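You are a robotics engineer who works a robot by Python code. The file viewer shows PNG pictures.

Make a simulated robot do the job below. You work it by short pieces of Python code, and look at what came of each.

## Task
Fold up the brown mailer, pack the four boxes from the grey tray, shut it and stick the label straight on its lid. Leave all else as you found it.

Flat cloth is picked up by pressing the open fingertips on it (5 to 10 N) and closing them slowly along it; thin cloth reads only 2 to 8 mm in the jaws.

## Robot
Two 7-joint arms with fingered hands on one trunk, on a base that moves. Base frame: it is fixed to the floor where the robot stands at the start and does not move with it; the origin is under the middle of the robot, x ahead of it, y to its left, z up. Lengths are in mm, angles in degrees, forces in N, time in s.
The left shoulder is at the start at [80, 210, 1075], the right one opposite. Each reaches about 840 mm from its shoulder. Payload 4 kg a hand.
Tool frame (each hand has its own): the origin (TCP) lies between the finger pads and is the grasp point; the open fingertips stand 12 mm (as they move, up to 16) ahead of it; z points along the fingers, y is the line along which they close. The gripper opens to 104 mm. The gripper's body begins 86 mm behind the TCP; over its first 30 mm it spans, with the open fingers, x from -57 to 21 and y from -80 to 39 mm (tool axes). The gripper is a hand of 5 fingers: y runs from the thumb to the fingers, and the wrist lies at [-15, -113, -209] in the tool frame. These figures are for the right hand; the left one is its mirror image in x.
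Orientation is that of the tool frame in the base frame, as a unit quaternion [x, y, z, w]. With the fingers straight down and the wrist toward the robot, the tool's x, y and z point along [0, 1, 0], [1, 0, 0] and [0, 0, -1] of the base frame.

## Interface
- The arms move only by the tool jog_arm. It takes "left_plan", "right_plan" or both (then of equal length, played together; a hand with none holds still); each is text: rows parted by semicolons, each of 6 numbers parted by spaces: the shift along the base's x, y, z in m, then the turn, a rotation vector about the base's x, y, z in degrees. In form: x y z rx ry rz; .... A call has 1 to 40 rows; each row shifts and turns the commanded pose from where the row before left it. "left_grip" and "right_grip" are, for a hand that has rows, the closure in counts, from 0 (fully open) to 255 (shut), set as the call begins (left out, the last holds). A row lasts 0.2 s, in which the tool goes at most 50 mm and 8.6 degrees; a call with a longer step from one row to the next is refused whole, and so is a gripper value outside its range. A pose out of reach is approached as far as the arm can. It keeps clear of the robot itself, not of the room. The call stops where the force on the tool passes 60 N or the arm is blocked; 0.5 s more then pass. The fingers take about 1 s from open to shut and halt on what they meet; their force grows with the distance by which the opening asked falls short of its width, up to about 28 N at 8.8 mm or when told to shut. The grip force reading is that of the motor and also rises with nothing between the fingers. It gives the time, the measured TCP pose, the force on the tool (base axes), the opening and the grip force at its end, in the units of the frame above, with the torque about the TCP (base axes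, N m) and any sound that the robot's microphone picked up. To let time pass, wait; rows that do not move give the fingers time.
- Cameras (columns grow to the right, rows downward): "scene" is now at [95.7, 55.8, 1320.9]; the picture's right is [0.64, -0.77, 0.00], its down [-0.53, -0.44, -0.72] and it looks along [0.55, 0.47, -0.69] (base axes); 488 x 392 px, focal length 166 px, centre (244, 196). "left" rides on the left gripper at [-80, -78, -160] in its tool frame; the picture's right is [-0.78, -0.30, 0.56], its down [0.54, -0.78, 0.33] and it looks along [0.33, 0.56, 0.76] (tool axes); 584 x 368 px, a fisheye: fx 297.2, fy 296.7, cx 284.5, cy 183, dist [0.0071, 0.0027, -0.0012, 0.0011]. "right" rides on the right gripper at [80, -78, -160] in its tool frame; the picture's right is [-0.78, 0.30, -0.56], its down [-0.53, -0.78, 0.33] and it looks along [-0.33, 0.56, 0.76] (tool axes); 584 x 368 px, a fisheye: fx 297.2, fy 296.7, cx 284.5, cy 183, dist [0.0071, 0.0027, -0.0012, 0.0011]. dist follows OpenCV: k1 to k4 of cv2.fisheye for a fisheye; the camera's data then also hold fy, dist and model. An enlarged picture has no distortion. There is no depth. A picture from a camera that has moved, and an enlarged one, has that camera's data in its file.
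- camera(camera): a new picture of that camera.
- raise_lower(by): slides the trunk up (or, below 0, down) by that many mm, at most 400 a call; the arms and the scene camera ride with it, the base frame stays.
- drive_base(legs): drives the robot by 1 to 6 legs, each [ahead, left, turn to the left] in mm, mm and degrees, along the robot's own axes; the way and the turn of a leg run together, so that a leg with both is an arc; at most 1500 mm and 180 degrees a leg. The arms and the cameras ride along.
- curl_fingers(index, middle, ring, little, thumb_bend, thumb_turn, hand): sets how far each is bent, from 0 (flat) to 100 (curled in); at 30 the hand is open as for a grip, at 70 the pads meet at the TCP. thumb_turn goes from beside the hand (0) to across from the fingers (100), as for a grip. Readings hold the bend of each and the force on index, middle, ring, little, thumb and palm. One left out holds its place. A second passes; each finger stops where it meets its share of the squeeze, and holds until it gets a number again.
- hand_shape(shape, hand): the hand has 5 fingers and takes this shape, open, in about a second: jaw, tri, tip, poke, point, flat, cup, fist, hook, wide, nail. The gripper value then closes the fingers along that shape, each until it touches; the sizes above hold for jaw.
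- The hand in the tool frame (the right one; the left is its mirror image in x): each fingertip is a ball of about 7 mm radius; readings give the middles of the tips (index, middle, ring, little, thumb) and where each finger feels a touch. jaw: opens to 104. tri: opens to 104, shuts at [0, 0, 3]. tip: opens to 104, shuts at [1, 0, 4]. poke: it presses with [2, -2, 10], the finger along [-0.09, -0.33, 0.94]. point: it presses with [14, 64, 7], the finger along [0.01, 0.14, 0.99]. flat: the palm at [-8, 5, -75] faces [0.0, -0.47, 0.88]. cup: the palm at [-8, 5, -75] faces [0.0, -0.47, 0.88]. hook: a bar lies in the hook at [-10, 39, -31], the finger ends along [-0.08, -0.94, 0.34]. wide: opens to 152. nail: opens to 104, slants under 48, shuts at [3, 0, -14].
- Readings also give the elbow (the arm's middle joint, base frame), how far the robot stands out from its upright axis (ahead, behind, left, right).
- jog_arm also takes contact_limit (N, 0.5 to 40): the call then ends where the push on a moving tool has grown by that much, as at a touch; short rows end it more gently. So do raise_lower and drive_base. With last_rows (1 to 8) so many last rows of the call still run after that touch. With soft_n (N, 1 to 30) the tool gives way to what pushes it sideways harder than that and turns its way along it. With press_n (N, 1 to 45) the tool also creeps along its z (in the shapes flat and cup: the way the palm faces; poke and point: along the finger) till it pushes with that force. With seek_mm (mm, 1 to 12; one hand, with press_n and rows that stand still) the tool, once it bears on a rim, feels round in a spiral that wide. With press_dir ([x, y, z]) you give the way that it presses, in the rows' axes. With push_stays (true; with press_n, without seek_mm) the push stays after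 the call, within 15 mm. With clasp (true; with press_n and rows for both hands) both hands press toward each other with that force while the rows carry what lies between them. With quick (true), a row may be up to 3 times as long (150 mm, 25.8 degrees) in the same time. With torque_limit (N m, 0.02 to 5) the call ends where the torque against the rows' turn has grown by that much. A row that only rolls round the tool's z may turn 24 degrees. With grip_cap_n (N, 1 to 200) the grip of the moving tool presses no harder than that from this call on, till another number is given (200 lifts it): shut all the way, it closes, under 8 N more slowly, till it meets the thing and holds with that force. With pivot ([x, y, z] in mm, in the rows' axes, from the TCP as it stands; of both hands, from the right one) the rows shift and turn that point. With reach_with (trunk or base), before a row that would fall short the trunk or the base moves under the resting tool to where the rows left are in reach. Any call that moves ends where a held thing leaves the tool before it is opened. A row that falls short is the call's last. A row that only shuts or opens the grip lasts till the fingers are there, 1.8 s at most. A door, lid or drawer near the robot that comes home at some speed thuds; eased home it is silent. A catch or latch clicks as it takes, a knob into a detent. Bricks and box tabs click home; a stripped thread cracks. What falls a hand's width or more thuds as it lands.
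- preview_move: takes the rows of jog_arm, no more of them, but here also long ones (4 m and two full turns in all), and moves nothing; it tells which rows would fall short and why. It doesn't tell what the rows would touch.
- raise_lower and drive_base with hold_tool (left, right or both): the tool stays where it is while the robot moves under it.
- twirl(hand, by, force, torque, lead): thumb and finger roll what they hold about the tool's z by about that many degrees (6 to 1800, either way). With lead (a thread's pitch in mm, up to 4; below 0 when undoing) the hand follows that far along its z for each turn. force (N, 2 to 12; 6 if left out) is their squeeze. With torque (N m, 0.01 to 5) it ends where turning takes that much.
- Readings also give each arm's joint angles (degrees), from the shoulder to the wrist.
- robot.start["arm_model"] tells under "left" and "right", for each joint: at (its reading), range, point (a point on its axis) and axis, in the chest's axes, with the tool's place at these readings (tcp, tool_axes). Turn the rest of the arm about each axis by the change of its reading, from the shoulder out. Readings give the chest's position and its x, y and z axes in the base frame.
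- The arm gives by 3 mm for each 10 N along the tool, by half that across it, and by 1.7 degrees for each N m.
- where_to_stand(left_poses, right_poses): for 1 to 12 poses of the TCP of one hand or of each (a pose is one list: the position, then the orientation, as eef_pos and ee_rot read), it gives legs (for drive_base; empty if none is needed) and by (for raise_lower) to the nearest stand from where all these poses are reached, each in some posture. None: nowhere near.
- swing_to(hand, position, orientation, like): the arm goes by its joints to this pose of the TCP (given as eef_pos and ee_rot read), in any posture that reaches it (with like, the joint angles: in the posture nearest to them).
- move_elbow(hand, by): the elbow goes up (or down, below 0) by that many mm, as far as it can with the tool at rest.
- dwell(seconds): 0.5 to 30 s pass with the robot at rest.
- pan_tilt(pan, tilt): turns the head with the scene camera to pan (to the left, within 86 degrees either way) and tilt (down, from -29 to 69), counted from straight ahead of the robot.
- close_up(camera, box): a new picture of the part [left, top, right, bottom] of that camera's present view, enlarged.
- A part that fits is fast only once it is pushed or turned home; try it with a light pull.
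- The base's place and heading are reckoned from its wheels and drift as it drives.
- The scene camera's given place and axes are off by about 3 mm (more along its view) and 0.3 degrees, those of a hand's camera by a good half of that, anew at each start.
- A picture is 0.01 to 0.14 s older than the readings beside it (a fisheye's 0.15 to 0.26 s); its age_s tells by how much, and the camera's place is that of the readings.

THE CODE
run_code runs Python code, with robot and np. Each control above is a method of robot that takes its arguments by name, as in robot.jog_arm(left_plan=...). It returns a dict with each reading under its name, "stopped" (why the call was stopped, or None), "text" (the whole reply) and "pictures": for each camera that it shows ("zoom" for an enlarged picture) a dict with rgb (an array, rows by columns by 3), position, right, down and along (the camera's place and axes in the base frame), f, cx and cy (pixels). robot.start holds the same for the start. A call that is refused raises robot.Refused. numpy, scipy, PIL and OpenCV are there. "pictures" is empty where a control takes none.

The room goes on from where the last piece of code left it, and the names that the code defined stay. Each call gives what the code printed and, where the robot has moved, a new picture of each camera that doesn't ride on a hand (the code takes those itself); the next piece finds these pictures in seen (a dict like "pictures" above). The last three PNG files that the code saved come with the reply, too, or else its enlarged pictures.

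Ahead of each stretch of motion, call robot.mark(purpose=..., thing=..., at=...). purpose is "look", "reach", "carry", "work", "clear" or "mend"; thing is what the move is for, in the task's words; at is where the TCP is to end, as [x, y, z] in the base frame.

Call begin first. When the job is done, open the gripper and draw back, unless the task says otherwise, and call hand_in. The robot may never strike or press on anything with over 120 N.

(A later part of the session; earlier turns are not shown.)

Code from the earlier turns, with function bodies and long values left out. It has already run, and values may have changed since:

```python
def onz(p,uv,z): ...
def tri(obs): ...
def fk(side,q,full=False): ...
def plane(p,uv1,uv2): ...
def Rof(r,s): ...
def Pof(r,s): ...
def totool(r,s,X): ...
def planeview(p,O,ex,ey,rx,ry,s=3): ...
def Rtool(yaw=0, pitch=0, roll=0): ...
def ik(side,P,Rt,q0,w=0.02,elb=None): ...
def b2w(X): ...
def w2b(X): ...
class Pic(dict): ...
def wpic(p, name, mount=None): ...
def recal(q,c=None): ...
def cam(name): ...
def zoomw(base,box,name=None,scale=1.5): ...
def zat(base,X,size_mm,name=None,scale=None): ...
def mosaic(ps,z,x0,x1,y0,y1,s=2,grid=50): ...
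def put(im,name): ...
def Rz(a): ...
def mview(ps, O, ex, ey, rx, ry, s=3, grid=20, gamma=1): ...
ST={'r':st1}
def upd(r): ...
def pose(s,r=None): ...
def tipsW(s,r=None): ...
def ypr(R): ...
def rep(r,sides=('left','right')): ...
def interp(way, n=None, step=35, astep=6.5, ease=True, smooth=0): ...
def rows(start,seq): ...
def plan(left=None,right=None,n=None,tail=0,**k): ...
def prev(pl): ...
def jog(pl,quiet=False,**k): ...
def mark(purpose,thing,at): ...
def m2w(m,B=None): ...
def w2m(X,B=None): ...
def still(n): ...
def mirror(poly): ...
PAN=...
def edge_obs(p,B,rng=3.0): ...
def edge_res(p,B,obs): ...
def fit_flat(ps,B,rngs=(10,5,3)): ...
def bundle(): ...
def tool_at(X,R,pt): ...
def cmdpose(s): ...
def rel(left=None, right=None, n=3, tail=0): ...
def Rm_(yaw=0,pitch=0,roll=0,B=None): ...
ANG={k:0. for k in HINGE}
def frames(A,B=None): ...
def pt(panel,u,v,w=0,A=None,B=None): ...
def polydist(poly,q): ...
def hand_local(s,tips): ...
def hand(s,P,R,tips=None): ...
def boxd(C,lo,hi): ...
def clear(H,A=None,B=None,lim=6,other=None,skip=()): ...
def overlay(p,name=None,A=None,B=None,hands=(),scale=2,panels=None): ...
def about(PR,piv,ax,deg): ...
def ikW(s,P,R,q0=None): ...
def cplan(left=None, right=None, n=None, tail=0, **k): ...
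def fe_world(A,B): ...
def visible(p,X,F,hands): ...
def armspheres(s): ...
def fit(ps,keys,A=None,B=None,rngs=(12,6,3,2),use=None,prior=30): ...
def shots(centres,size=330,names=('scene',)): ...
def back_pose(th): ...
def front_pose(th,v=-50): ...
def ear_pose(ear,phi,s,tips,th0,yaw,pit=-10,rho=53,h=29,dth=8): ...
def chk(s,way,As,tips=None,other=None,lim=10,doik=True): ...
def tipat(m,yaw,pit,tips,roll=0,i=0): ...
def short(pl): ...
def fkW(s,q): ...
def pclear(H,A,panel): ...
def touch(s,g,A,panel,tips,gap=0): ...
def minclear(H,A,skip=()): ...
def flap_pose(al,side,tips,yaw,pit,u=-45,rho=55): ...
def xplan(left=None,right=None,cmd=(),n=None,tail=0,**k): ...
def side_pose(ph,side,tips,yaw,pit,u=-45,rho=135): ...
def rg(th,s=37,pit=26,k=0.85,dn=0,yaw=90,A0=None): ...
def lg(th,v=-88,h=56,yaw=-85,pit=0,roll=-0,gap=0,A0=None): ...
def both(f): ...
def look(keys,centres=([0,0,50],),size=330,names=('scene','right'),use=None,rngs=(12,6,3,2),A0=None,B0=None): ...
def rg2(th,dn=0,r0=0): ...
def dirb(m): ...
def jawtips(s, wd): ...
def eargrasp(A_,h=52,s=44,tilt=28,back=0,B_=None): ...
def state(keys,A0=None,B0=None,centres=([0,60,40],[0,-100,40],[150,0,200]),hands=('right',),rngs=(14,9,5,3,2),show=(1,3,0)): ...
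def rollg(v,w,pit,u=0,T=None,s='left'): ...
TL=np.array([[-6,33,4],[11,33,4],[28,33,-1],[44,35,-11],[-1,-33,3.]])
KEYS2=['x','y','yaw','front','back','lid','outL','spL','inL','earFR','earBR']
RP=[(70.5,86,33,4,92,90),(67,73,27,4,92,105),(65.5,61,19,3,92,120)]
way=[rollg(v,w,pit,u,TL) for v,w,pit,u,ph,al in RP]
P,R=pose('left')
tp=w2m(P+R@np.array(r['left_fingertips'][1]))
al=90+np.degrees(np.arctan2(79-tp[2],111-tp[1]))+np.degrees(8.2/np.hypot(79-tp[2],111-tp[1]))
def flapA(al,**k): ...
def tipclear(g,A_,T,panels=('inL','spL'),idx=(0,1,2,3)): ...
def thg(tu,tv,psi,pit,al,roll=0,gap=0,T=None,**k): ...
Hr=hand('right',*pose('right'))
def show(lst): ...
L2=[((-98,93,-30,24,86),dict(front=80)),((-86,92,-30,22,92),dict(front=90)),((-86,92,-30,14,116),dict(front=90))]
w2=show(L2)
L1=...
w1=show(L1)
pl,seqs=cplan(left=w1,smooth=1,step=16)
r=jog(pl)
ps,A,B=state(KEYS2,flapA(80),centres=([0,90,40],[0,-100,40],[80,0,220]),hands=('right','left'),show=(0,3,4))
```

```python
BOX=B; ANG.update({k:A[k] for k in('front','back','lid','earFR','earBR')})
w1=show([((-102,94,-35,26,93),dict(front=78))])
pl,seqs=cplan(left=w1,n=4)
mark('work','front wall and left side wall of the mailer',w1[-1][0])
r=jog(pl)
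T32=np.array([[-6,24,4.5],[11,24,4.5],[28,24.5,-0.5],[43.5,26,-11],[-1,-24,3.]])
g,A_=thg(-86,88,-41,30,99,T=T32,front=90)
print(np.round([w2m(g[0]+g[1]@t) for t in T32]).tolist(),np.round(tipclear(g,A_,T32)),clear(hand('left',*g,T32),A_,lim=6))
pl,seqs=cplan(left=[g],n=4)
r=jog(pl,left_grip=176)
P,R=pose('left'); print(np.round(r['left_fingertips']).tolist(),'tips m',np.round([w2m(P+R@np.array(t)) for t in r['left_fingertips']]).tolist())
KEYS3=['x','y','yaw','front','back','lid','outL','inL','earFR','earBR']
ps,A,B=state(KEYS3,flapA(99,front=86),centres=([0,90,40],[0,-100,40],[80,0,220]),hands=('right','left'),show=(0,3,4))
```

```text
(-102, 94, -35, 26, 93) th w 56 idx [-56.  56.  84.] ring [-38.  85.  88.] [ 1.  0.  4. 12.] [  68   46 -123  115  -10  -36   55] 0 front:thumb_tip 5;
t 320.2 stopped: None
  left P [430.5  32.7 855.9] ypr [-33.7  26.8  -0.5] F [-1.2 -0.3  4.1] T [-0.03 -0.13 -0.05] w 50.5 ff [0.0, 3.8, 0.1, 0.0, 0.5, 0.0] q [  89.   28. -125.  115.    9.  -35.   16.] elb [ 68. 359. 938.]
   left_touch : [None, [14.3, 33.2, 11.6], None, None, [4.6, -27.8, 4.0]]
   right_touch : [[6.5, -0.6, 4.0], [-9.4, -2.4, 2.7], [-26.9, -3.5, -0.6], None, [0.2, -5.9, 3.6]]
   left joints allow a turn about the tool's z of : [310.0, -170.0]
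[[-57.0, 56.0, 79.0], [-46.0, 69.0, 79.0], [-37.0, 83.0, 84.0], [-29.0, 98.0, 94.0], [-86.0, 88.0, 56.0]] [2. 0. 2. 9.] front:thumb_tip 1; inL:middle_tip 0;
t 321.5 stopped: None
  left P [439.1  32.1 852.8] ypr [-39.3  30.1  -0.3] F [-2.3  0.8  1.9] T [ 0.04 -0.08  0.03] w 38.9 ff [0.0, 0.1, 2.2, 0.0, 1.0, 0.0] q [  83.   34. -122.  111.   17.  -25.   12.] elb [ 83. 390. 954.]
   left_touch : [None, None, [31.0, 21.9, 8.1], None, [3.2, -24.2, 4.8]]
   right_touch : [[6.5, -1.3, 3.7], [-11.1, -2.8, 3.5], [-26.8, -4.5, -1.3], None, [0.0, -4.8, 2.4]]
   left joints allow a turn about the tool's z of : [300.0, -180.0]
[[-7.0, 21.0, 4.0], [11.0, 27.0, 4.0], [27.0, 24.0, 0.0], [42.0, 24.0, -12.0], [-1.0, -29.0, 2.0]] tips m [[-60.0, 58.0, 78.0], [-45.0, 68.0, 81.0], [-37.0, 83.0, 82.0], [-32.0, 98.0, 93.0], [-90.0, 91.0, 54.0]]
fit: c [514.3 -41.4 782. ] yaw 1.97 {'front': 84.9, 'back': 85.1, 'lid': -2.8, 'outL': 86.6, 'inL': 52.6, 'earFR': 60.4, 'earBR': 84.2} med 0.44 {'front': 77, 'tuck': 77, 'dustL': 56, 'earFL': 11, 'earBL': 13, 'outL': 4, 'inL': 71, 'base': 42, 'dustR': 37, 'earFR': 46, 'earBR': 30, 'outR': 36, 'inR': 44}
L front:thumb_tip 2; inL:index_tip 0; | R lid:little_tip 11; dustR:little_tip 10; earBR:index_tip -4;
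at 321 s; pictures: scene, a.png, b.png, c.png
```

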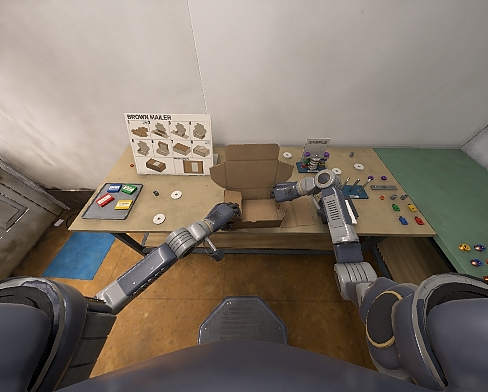

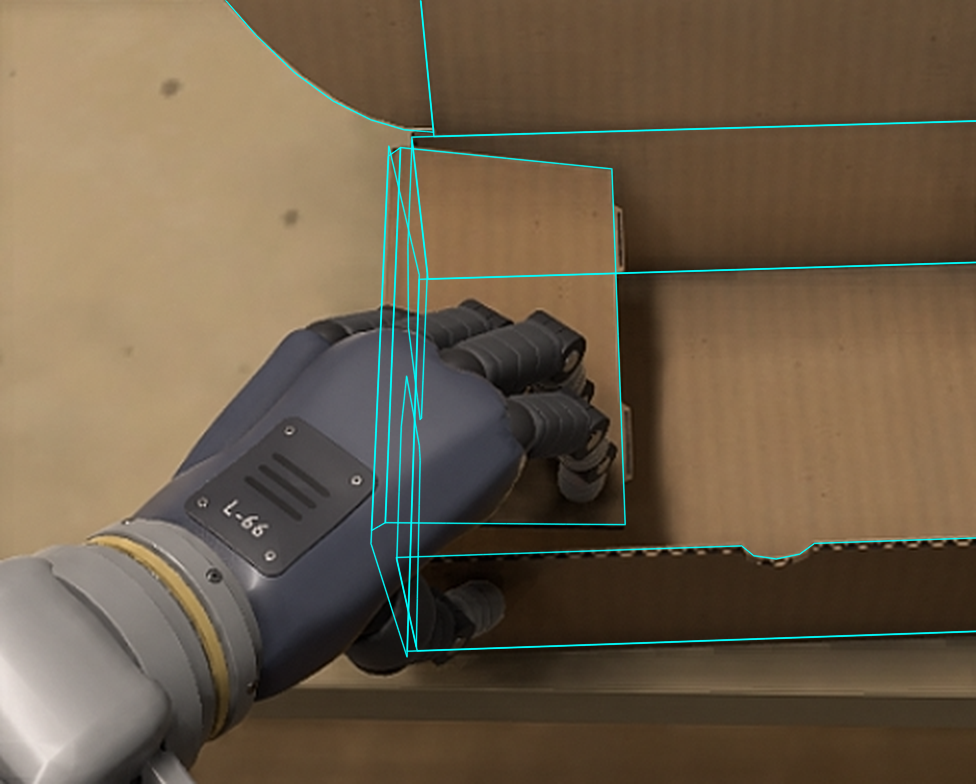

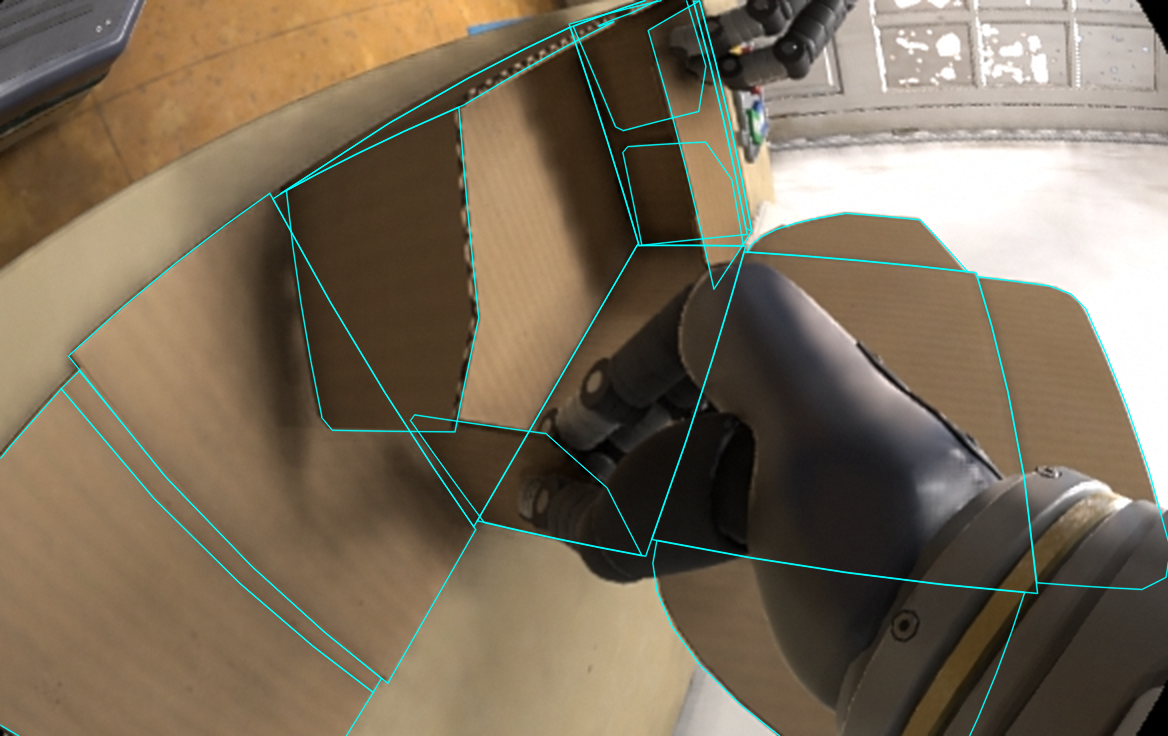

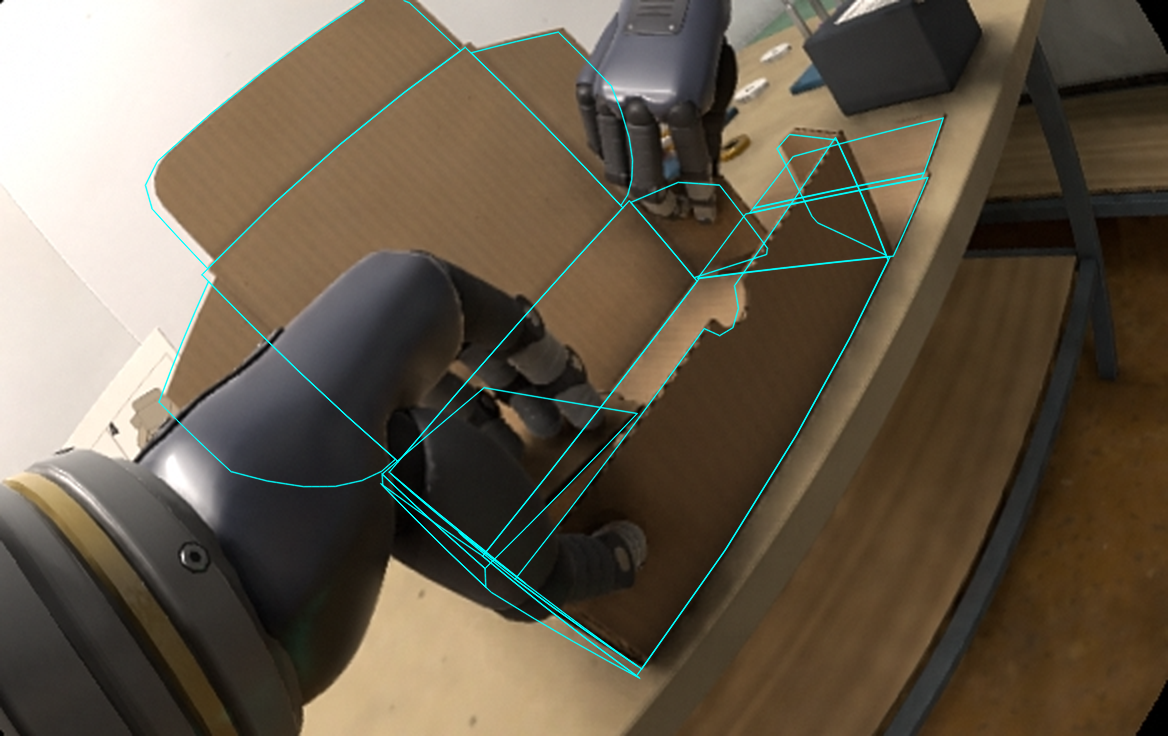

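```python
BOX=B; ANG.update({k:A[k] for k in('front','back','lid','earFR','earBR')})
T36=np.array([[-6,24,4],[11,25,4],[27,24,0],[42,24,-12],[-1,-28,2.]])
g,A_=thg(-85,85,-44,22,119,T=T36,front=89,outL=88.5)
print(np.round([w2m(g[0]+g[1]@t) for t in T36]).tolist(),np.round(tipclear(g,A_,T36)),clear(hand('left',*g,T36),A_,lim=6))
pl,seqs=cplan(left=[g],n=6)
r=jog(pl)
P,R=pose('left'); print('tips m',np.round([w2m(P+R@np.array(t)) for t in r['left_fingertips']]).tolist())
ps,A,B=state(KEYS3,flapA(118,front=88,outL=87),centres=([0,90,40],[0,-100,40],[80,0,220]),hands=('right','left'),show=(0,3,4))
```

```text
[[-53.0, 47.0, 61.0], [-41.0, 59.0, 61.0], [-31.0, 72.0, 65.0], [-24.0, 86.0, 76.0], [-85.0, 85.0, 43.0]] [8. 3. 0. 3.] front:thumb_tip -1; inL:ring_tip 0;
t 323.1 stopped: None
  left P [444.9  23.6 837.8] ypr [-41.7  22.6   0.4] F [-2.   0.3  3.3] T [ 0.04 -0.06 -0.03] w 29.3 ff [0.0, 0.0, 2.0, 0.3, 2.3, 0.0] q [  71.   35. -112.  108.   24.  -34.   10.] elb [121. 385. 955.]
   left_touch : [None, None, [31.4, 22.4, 7.9], None, [3.2, -20.2, 4.9]]
   right_touch : [[6.7, -0.3, 3.9], [-11.1, -3.4, 3.4], [-26.3, -3.9, -0.6], None, [-0.4, -5.4, 3.0]]
   left joints allow a turn about the tool's z of : [310.0, -170.0]
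tips m [[-60.0, 53.0, 58.0], [-43.0, 60.0, 61.0], [-32.0, 72.0, 65.0], [-29.0, 89.0, 74.0], [-83.0, 81.0, 44.0]]
fit: c [515.3 -41.  782. ] yaw 1.42 {'front': 91.1, 'back': 85.7, 'lid': -3.7, 'outL': 88.4, 'inL': 61.8, 'earFR': 61.3, 'earBR': 84.2} med 0.47 {'front': 80, 'tuck': 74, 'dustL': 54, 'earFL': 6, 'earBL': 9, 'outL': 8, 'inL': 41, 'base': 36, 'dustR': 26, 'earFR': 51, 'earBR': 27, 'outR': 36, 'inR': 43}
L front:thumb_tip 1; inL:little_tip 2; | R lid:little_tip 10; dustR:little_tip 10; earBR:index_tip -5;
at 323 s; pictures: scene, a.png, b.png, c.png
```

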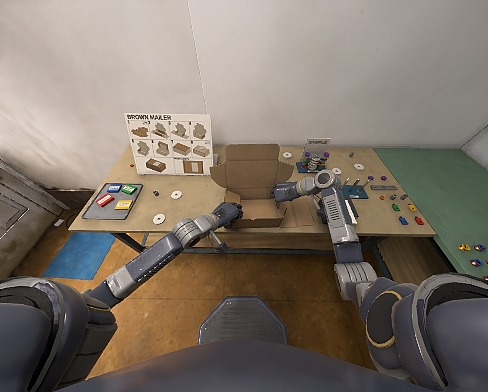

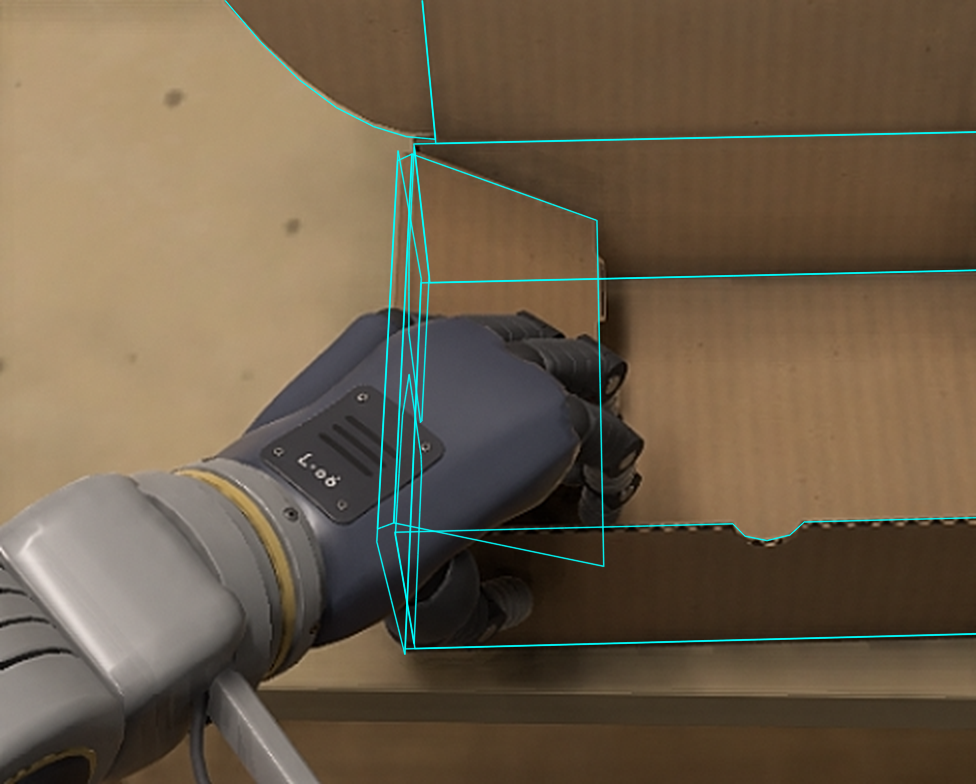

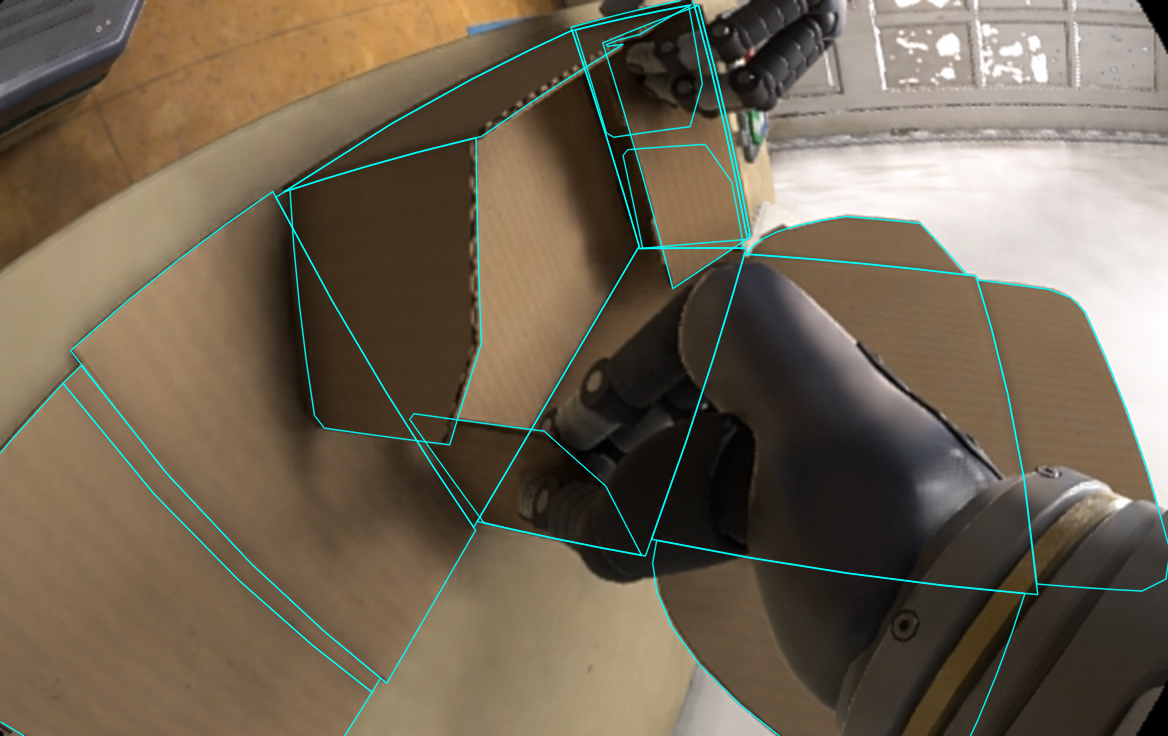

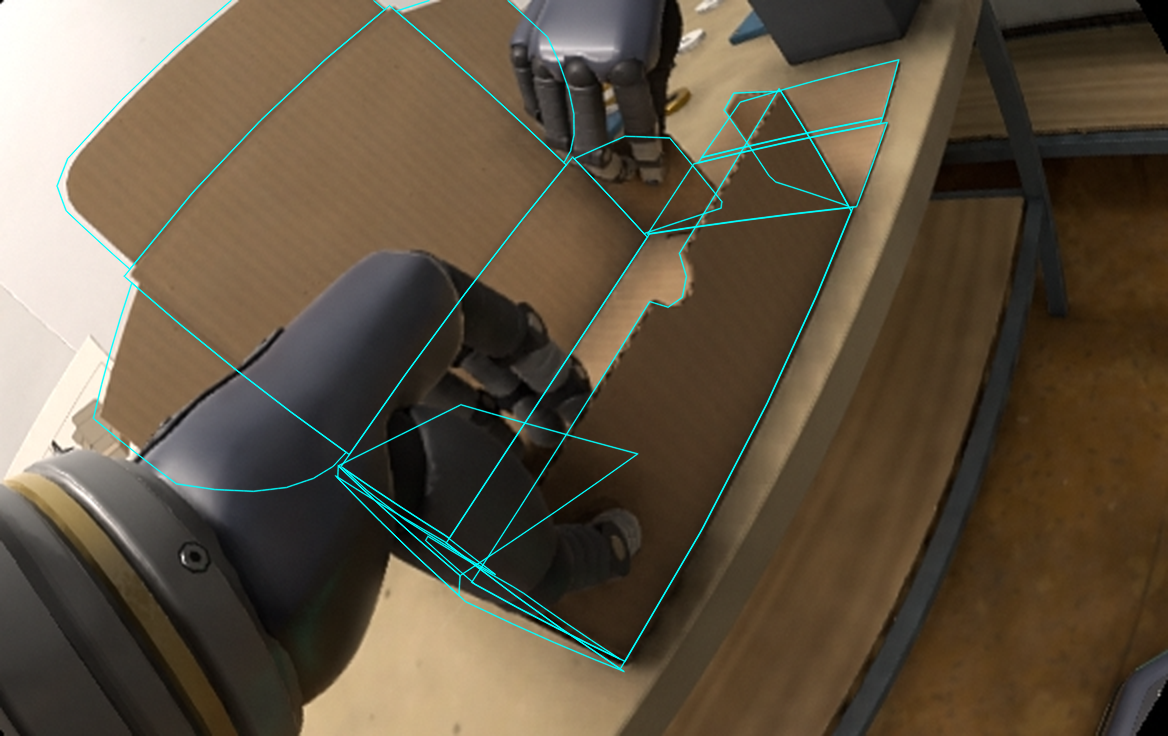

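```python
BOX=B; ANG.update({k:A[k] for k in('front','back','lid','earFR','earBR')})
T30=np.array([[-6,22,4],[11,23,4],[27,23,0],[42,23,-12],[-1,-23,3.]])
g1,A_=thg(-85,92,-46,18,133,T=T30,front=90,outL=89)
print(np.round([w2m(g1[0]+g1[1]@t) for t in T30]).tolist(),np.round(tipclear(g1,A_,T30)),clear(hand('left',*g1,T30),A_,lim=8))
k=dict(front=86,outL=88.5)
L3=[((-99,97,-48,18,127),k),((-98,114,-59,17,127),k),((-91,131,-71,15,127),k),((-72,136,-81,13,127),k),((-42,130,-90,10,128),k)]
w3=show(L3)
```

```text
[[-59.0, 58.0, 54.0], [-46.0, 69.0, 55.0], [-35.0, 81.0, 58.0], [-27.0, 94.0, 70.0], [-85.0, 92.0, 41.0]] [13.  6.  0.  0.] front:thumb_tip 0; inL:little_tip 0;
(-99, 97, -48, 18, 127) th w 32 idx [-61.  47.  51.] ring [-36.  71.  56.] [10.  3.  0.  2.] [  69   38 -110  107   36  -37    0] 0 
(-98, 114, -59, 17, 127) th w 36 idx [-70.  57.  55.] ring [-41.  76.  60.] [7. 2. 0. 3.] [  69   38 -102  104   60  -43  -28] 0 front:index_tip 2;
(-91, 131, -71, 15, 127) th w 42 idx [-75.  69.  59.] ring [-43.  81.  63.] [4. 0. 0. 5.] [ 63  32 -85  98  70 -62 -49] 0 front:index_tip -3;
(-72, 136, -81, 13, 127) th w 45 idx [-67.  71.  58.] ring [-33.  78.  63.] [2. 0. 2. 8.] [ 52  38 -76  90  78 -69 -58] 0 front:index_tip 5;
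(-42, 130, -90, 10, 128) th w 40 idx [-47.  65.  51.] ring [-13.  66.  55.] [ 0.  0.  3. 12.] [ 40  46 -72  78  85 -71 -66] 0 outL:thumb_tip 2;
at 323 s; pictures: none, as the robot has not moved
```

```python
L3=[((-99,97,-47,18,128),k),((-97,116,-55,17,128),k),((-87,131,-61,16,128),k),((-68,135,-73,14,128),k),((-42,130,-90,10,129),k)]
w3=show(L3)
pl,seqs=plan(left=[g1]+w3,smooth=1,step=14); print(short(pl))
```

```text
(-99, 97, -47, 18, 128) th w 31 idx [-60.  47.  51.] ring [-36.  72.  56.] [11.  4.  0.  1.] [  69   38 -110  107   33  -37    3] 0 
(-97, 116, -55, 17, 128) th w 40 idx [-65.  61.  58.] ring [-38.  82.  63.] [9. 3. 0. 2.] [  70   40 -104  106   54  -41  -20] 0 
(-87, 131, -61, 16, 128) th w 48 idx [-60.  73.  65.] ring [-31.  91.  70.] [7. 2. 0. 3.] [ 68  32 -91 102  62 -55 -38] 0 outL:thumb_tip 6;
(-68, 135, -73, 14, 128) th w 45 idx [-54.  72.  60.] ring [-22.  83.  64.] [3. 0. 0. 5.] [ 55  34 -76  93  72 -65 -52] 0 
(-42, 130, -90, 10, 129) th w 39 idx [-47.  65.  49.] ring [-13.  66.  54.] [ 0.  0.  3. 12.] [ 40  45 -72  78  85 -71 -66] 0 outL:thumb_tip 2;
every row is in reach
at 323 s; pictures: scene
```

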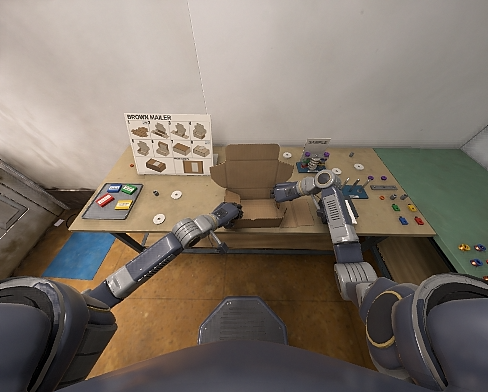

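```python
mark('work','left side wall of the mailer',g1[0])
pl,seqs=cplan(left=[g1],n=4); r=jog(pl)
L3[-1]=((-44,132,-85,11,129),k); L3.append(((-20,129,-90,9,131),k))
w3=show(L3[-2:]); w3=[thg(*a,**k_)[0] for a,k_ in L3]
pl,seqs=cplan(left=w3,smooth=1,step=13)
mark('work','left side wall of the mailer',w3[-1][0])
r=jog(pl,left_grip=130)
P,R=pose('left'); print('tips m',np.round([w2m(P+R@np.array(t)) for t in r['left_fingertips']]).tolist())
ps,A,B=state(KEYS3,flapA(131,front=86,outL=89),centres=([0,90,40],[0,-100,40],[80,0,220]),hands=('right','left'),show=(0,3,4))
```

```text
t 324.4 stopped: None
  left P [443.6  33.4 834.9] ypr [-45.4  18.   -0.1] F [-0.1 -1.5  4. ] T [ 0.03 -0.12 -0.06] w 31.2 ff [0.1, 0.0, 0.3, 3.5, 0.4, 0.0] q [  65.   42. -108.  107.   33.  -36.    8.] elb [145. 405. 979.]
   left_touch : [None, None, None, [45.1, 18.8, -4.7], [4.9, -20.4, 4.0]]
   right_touch : [[6.6, -1.6, 3.8], [-11.1, -2.8, 2.5], [-27.2, -3.4, -0.9], None, [-0.3, -5.8, 2.8]]
   left joints allow a turn about the tool's z of : [20.0, -160.0]
(-44, 132, -85, 11, 129) th w 40 idx [-43.  67.  52.] ring [-10.  71.  57.] [ 1.  0.  2. 10.] [ 45  47 -78  81  87 -65 -61] 0 outL:thumb_tip 4;
(-20, 129, -90, 9, 131) th w 36 idx [-25.  64.  46.] ring [ 9. 64. 51.] [ 0.  0.  3. 11.] [ 36  48 -70  72  86 -71 -67] 0 earFL:thumb_tip 5; outL:thumb_tip 1;
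t 327.6 stopped: None
  left P [493.3  59.  826.8] ypr [-89.    8.9  -0.1] F [-2.5  4.3  3.7] T [0.09 0.03 0.07] w 51.1 ff [0.0, 0.0, 1.0, 0.0, 5.9, 0.0] q [ 38.  68. -98.  72. 115. -52. -71.] elb [ 287.  398. 1083.]
   left_touch : [None, None, [29.9, 27.5, 7.8], None, [0.3, -34.4, 1.8]]
   right_touch : [[6.8, 0.5, 3.5], [-8.3, -4.3, 1.2], [-26.4, -8.8, -2.4], None, [0.7, -5.3, 3.9]]
   left joints allow a turn about the tool's z of : [120.0, -30.0]
tips m [[-26.0, 71.0, 46.0], [-9.0, 70.0, 47.0], [7.0, 73.0, 49.0], [22.0, 73.0, 62.0], [-22.0, 136.0, 36.0]]
fit: c [523.2 -43.8 782. ] yaw -2.18 {'front': 84.7, 'back': 90.6, 'lid': -10.6, 'outL': 90.1, 'inL': 71.0, 'earFR': 73.3, 'earBR': 92.0} med 0.95 {'front': 31, 'tuck': 22, 'dustL': 13, 'earFL': 2, 'outL': 1, 'inL': 24, 'base': 40, 'dustR': 12, 'earFR': 41, 'earBR': 30, 'outR': 30, 'inR': 5}
L outL:thumb_tip 10; inL:ring_tip -1; | R back:ring_tip 9; lid:little_tip 4; dustR:little_tip 4; earBR:index_tip -7;
at 328 s; pictures: scene, a.png, b.png, c.png
```

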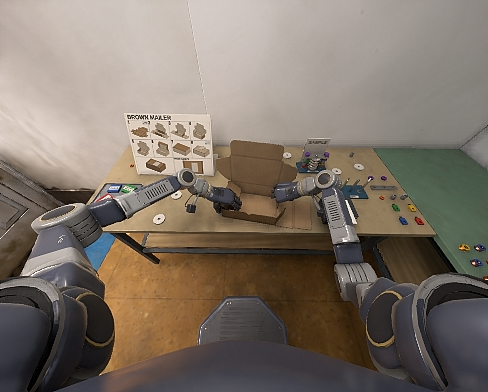

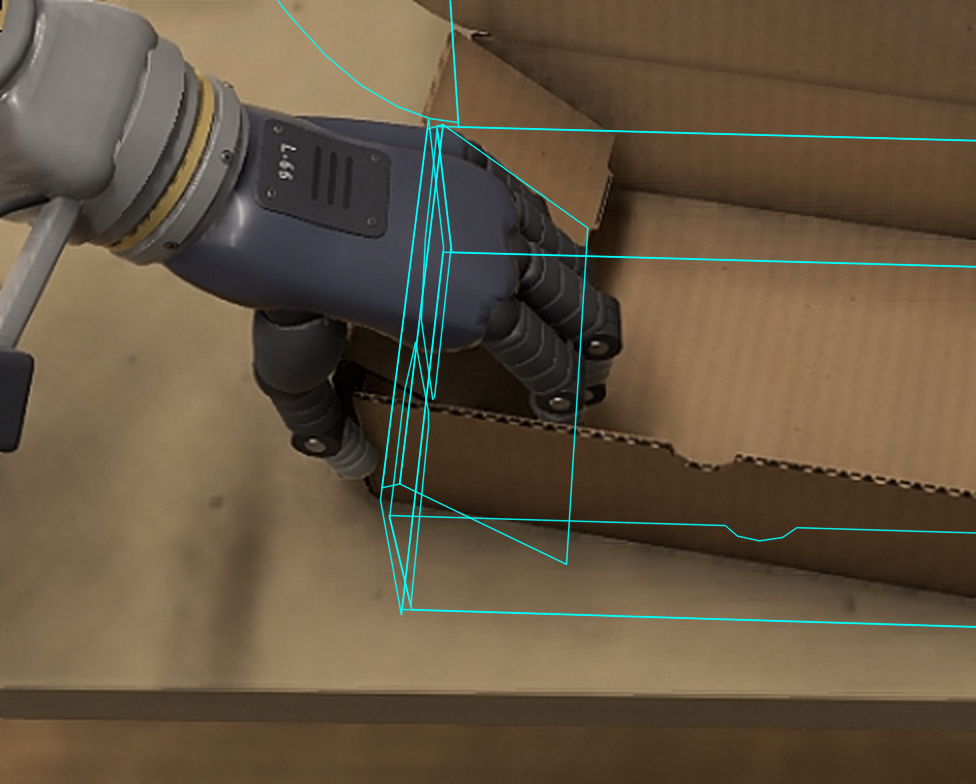

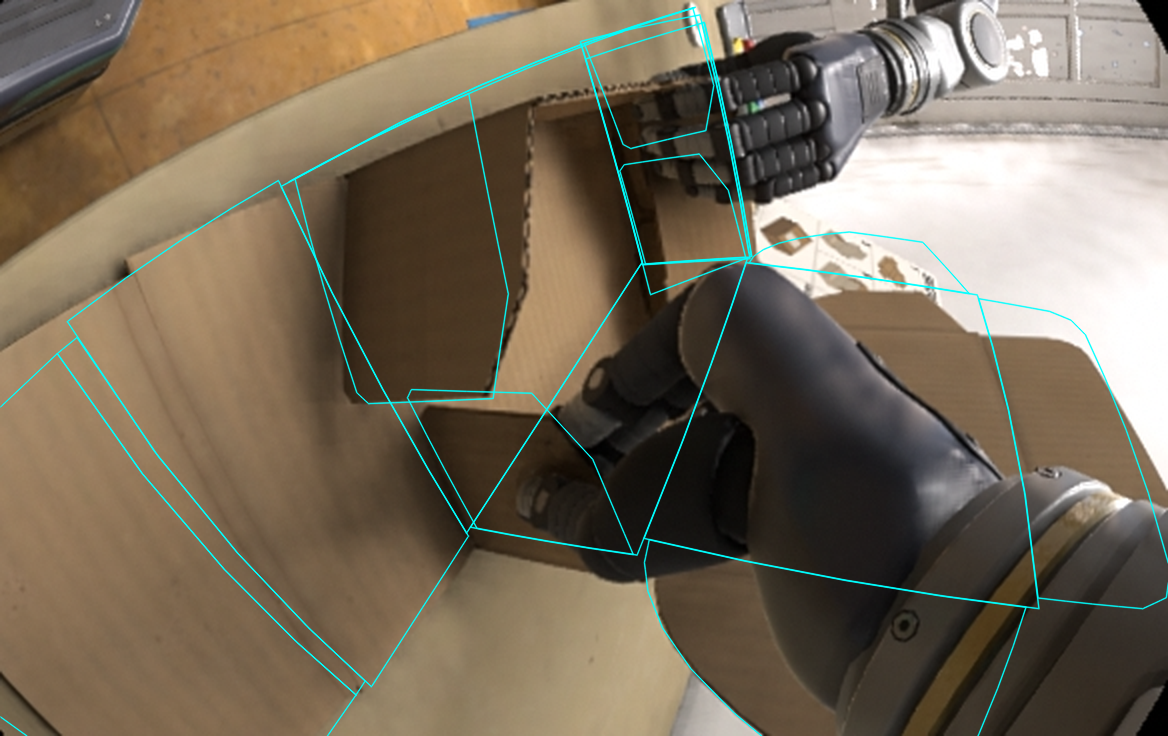

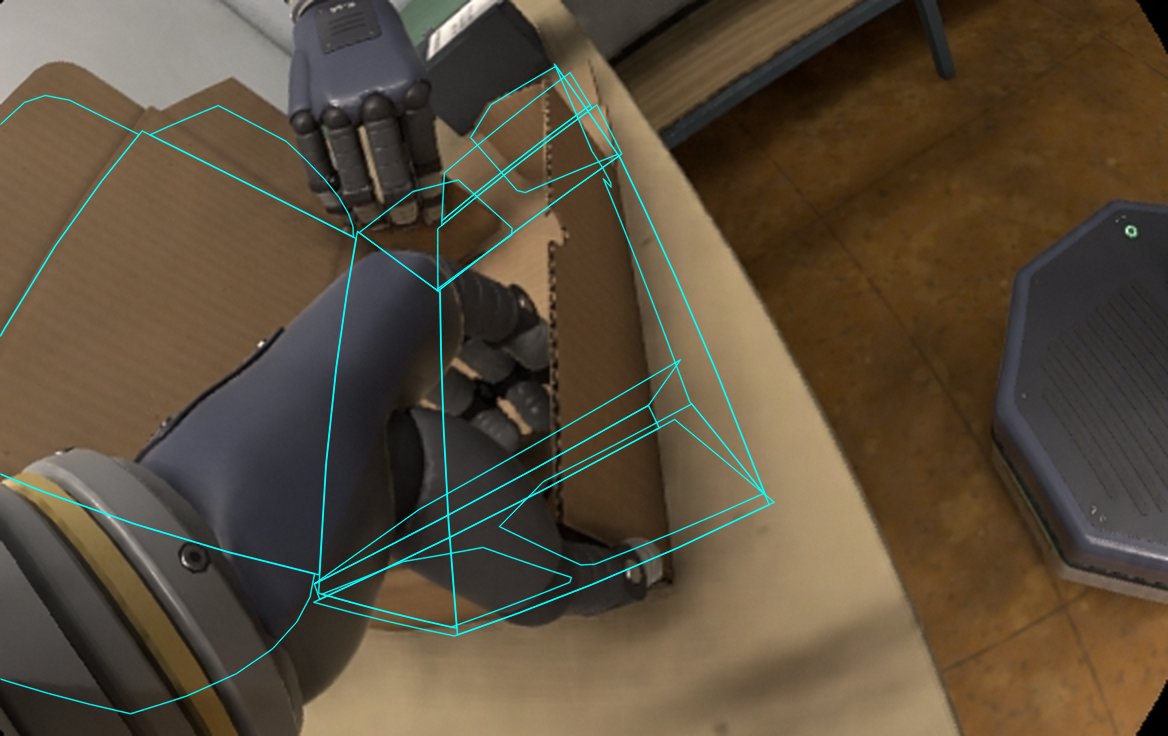

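```python
B0={'c':np.array([540,-28,782.]),'yaw':-10}
BOX=B0
ps,A,B=state(KEYS3,flapA(131,front=86,outL=84,earBR=72),B0=B0,centres=([0,90,40],[0,-100,40],[80,0,220]),hands=('right','left'),show=(0,3,4),rngs=(18,12,8,5,3,2))
BOX=B
r=ST['r']; P,R=pose('left'); print('tips m',np.round([w2m(P+R@np.array(t)) for t in r['left_fingertips']]).tolist(),'touch',[None if t is None else np.round(w2m(P+R@np.array(t))).tolist() for t in r['left_touch']])
```

```text
fit: c [550.1 -41.  782. ] yaw -11.26 {'front': 84.5, 'back': 93.1, 'lid': -6.1, 'outL': 83.6, 'inL': 65.8, 'earFR': 60.4, 'earBR': 86.1} med 0.60 {'front': 86, 'tuck': 58, 'dustL': 48, 'earFL': 9, 'earBL': 7, 'outL': 8, 'inL': 41, 'base': 38, 'dustR': 23, 'earFR': 61, 'earBR': 33, 'outR': 36, 'inR': 34}
L front:index_tip -3; earFL:thumb_tip 0; outL:thumb_tip -1; inL:ring_tip 0; | R lid:little_tip 9; dustR:little_tip 9; earBR:index_tip -4;
tips m [[-75.0, 56.0, 46.0], [-58.0, 59.0, 47.0], [-43.0, 66.0, 49.0], [-28.0, 70.0, 62.0], [-86.0, 121.0, 36.0]] touch [None, None, [-40.0, 66.0, 41.0], None, [-82.0, 120.0, 38.0]]
at 328 s; pictures: a.png, b.png, c.png
```

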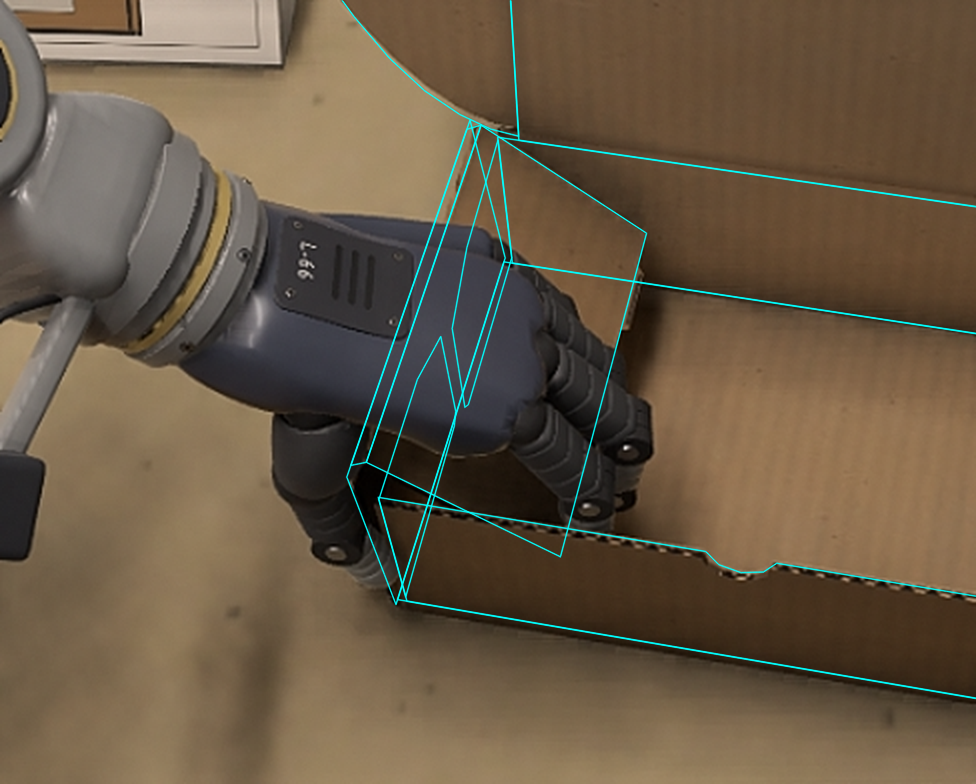

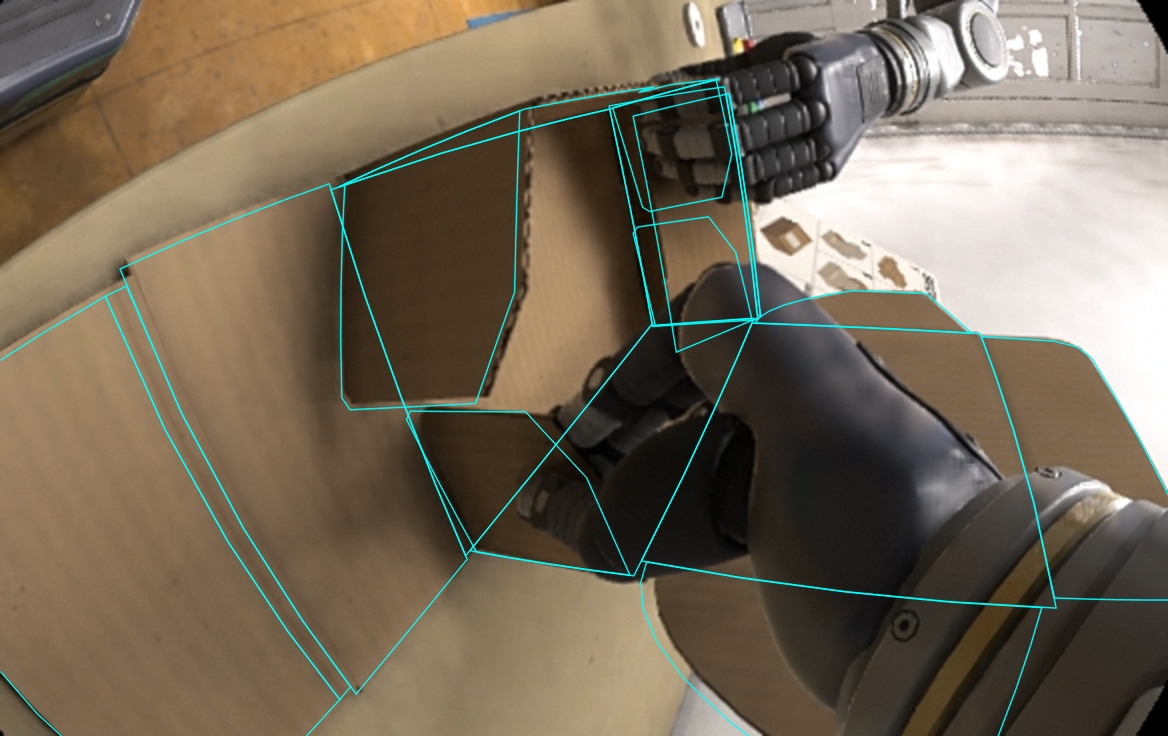

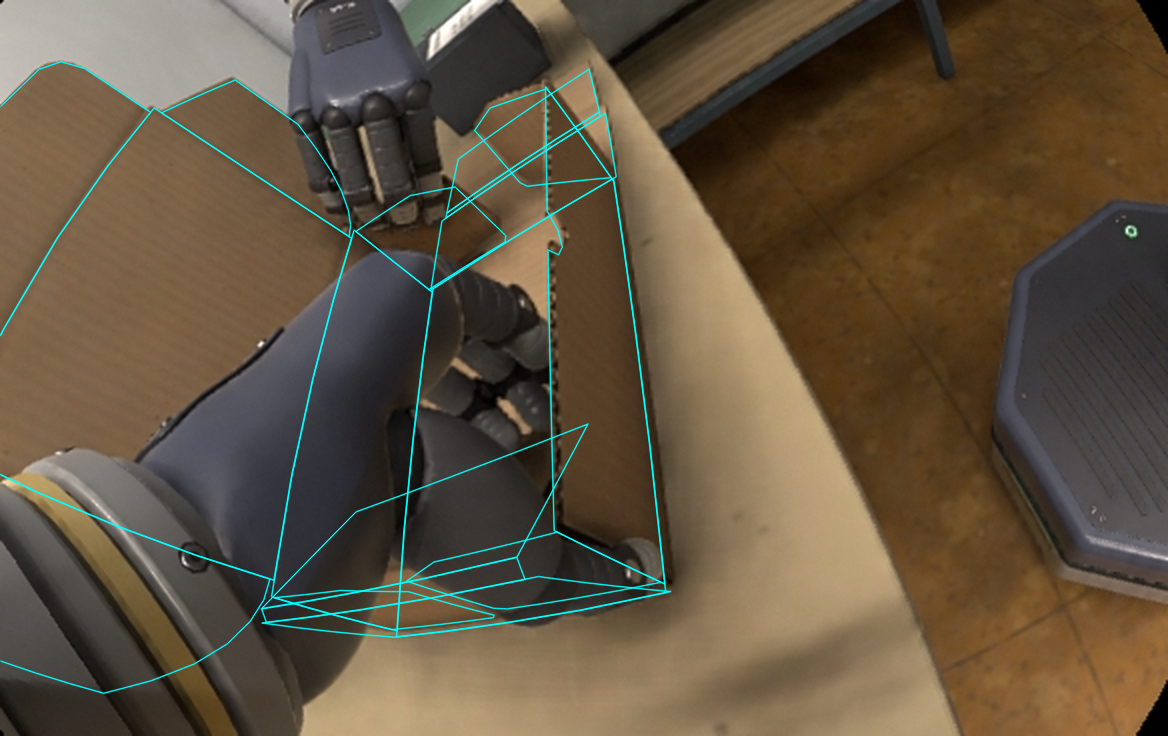

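```python
ANG.update({k:A[k] for k in('front','back','lid','earFR','earBR')})
k=dict(front=85,outL=84)
L4=[((-88,138,-78,9,131),k),((-72,139,-84,9,131),k),((-52,136,-90,9,131),k)]
w4=show(L4)
print(np.round(w2m(pose('left')[0]),1),np.round(w2m(cmdpose('left')[0]),1),np.round(ypr(cmdpose('left')[1]),1),[np.round(w2m(g[0]),1) for g in w4])
pl,seqs=cplan(left=w4,smooth=0,step=8); print(len(seqs['left']),short(pl))
mark('mend','left side wall of the mailer',w4[-1][0])
r=jog(pl)
ps,A,B=state(KEYS3,flapA(131,front=86,outL=84),centres=([0,90,40],[0,-100,40],[80,0,220]),hands=('right','left'),show=(0,3,4))
BOX=B
P,R=pose('left'); print('tips m',np.round([w2m(P+R@np.array(t)) for t in r['left_fingertips']]).tolist(),'touch',[None if t is None else np.round(w2m(P+R@np.array(t))).tolist() for t in r['left_touch']])
```

```text
(-88, 138, -78, 9, 131) th w 47 idx [-79.  73.  56.] ring [-46.  81.  61.] [5. 0. 2. 8.] [ 40  51 -74  73  91 -72 -69] 0 front:index_tip -6;
(-72, 139, -84, 9, 131) th w 46 idx [-70.  73.  55.] ring [-36.  78.  60.] [ 1.  0.  3. 10.] [ 34  53 -69  65  93 -77 -77] 0 front:index_tip 3;
(-52, 136, -90, 9, 131) th w 43 idx [-57.  71.  52.] ring [-23.  71.  57.] [ 0.  0.  4. 12.] [ 27  56 -66  55  95 -81 -85] 0 outL:thumb_tip 5;
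[-75.2  87.   44.8] [-73.2  83.6  44.4] [-89.    7.9   1.6] [array([-80.3, 106.8,  55. ]), array([-67.6, 107.2,  54.1]), array([-51. , 103.9,  50.9])]
10 every row is in reach
t 330.1 stopped: None
  left P [521.3  71.9 833.1] ypr [-100.8   10.2   -1.8] F [-0.3  3.9  0.4] T [-0.01 -0.    0.17] w 52.0 ff [1.6, 0.0, 1.1, 0.1, 5.8, 0.0] q [ 29.  68. -92.  54. 122. -70. -88.] elb [ 314.  364. 1085.]
   left_touch : [[-11.5, 29.3, 5.1], None, [31.0, 27.0, 7.9], None, [-1.5, -33.0, 2.0]]
   right_touch : [[7.0, 0.1, 3.8], [-8.7, -4.9, 2.6], [-25.2, -7.9, -3.2], None, [-1.0, -4.9, 4.0]]
   left joints allow a turn about the tool's z of : [80.0, -50.0]
fit: c [565.6 -31.  782. ] yaw -19.54 {'front': 82.5, 'back': 88.8, 'lid': -3.7, 'outL': 83.2, 'inL': 62.5, 'earFR': 58.9, 'earBR': 75.9} med 0.66 {'front': 87, 'tuck': 48, 'dustL': 38, 'earFL': 10, 'earBL': 5, 'outL': 7, 'inL': 44, 'base': 29, 'dustR': 34, 'earFR': 63, 'earBR': 28, 'outR': 38, 'inR': 51}
L front:thumb_tip -4; earFL:thumb_tip -4; outL:thumb 1; spL:thumb 10; inL:ring_tip 5; | R earBR:index_tip -6;
tips m [[-77.0, 52.0, 53.0], [-61.0, 54.0, 54.0], [-45.0, 58.0, 54.0], [-30.0, 62.0, 67.0], [-86.0, 117.0, 42.0]] touch [[-83.0, 51.0, 52.0], None, [-41.0, 59.0, 47.0], None, [-83.0, 114.0, 43.0]]
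at 330 s; pictures: scene, a.png, b.png, c.png
```

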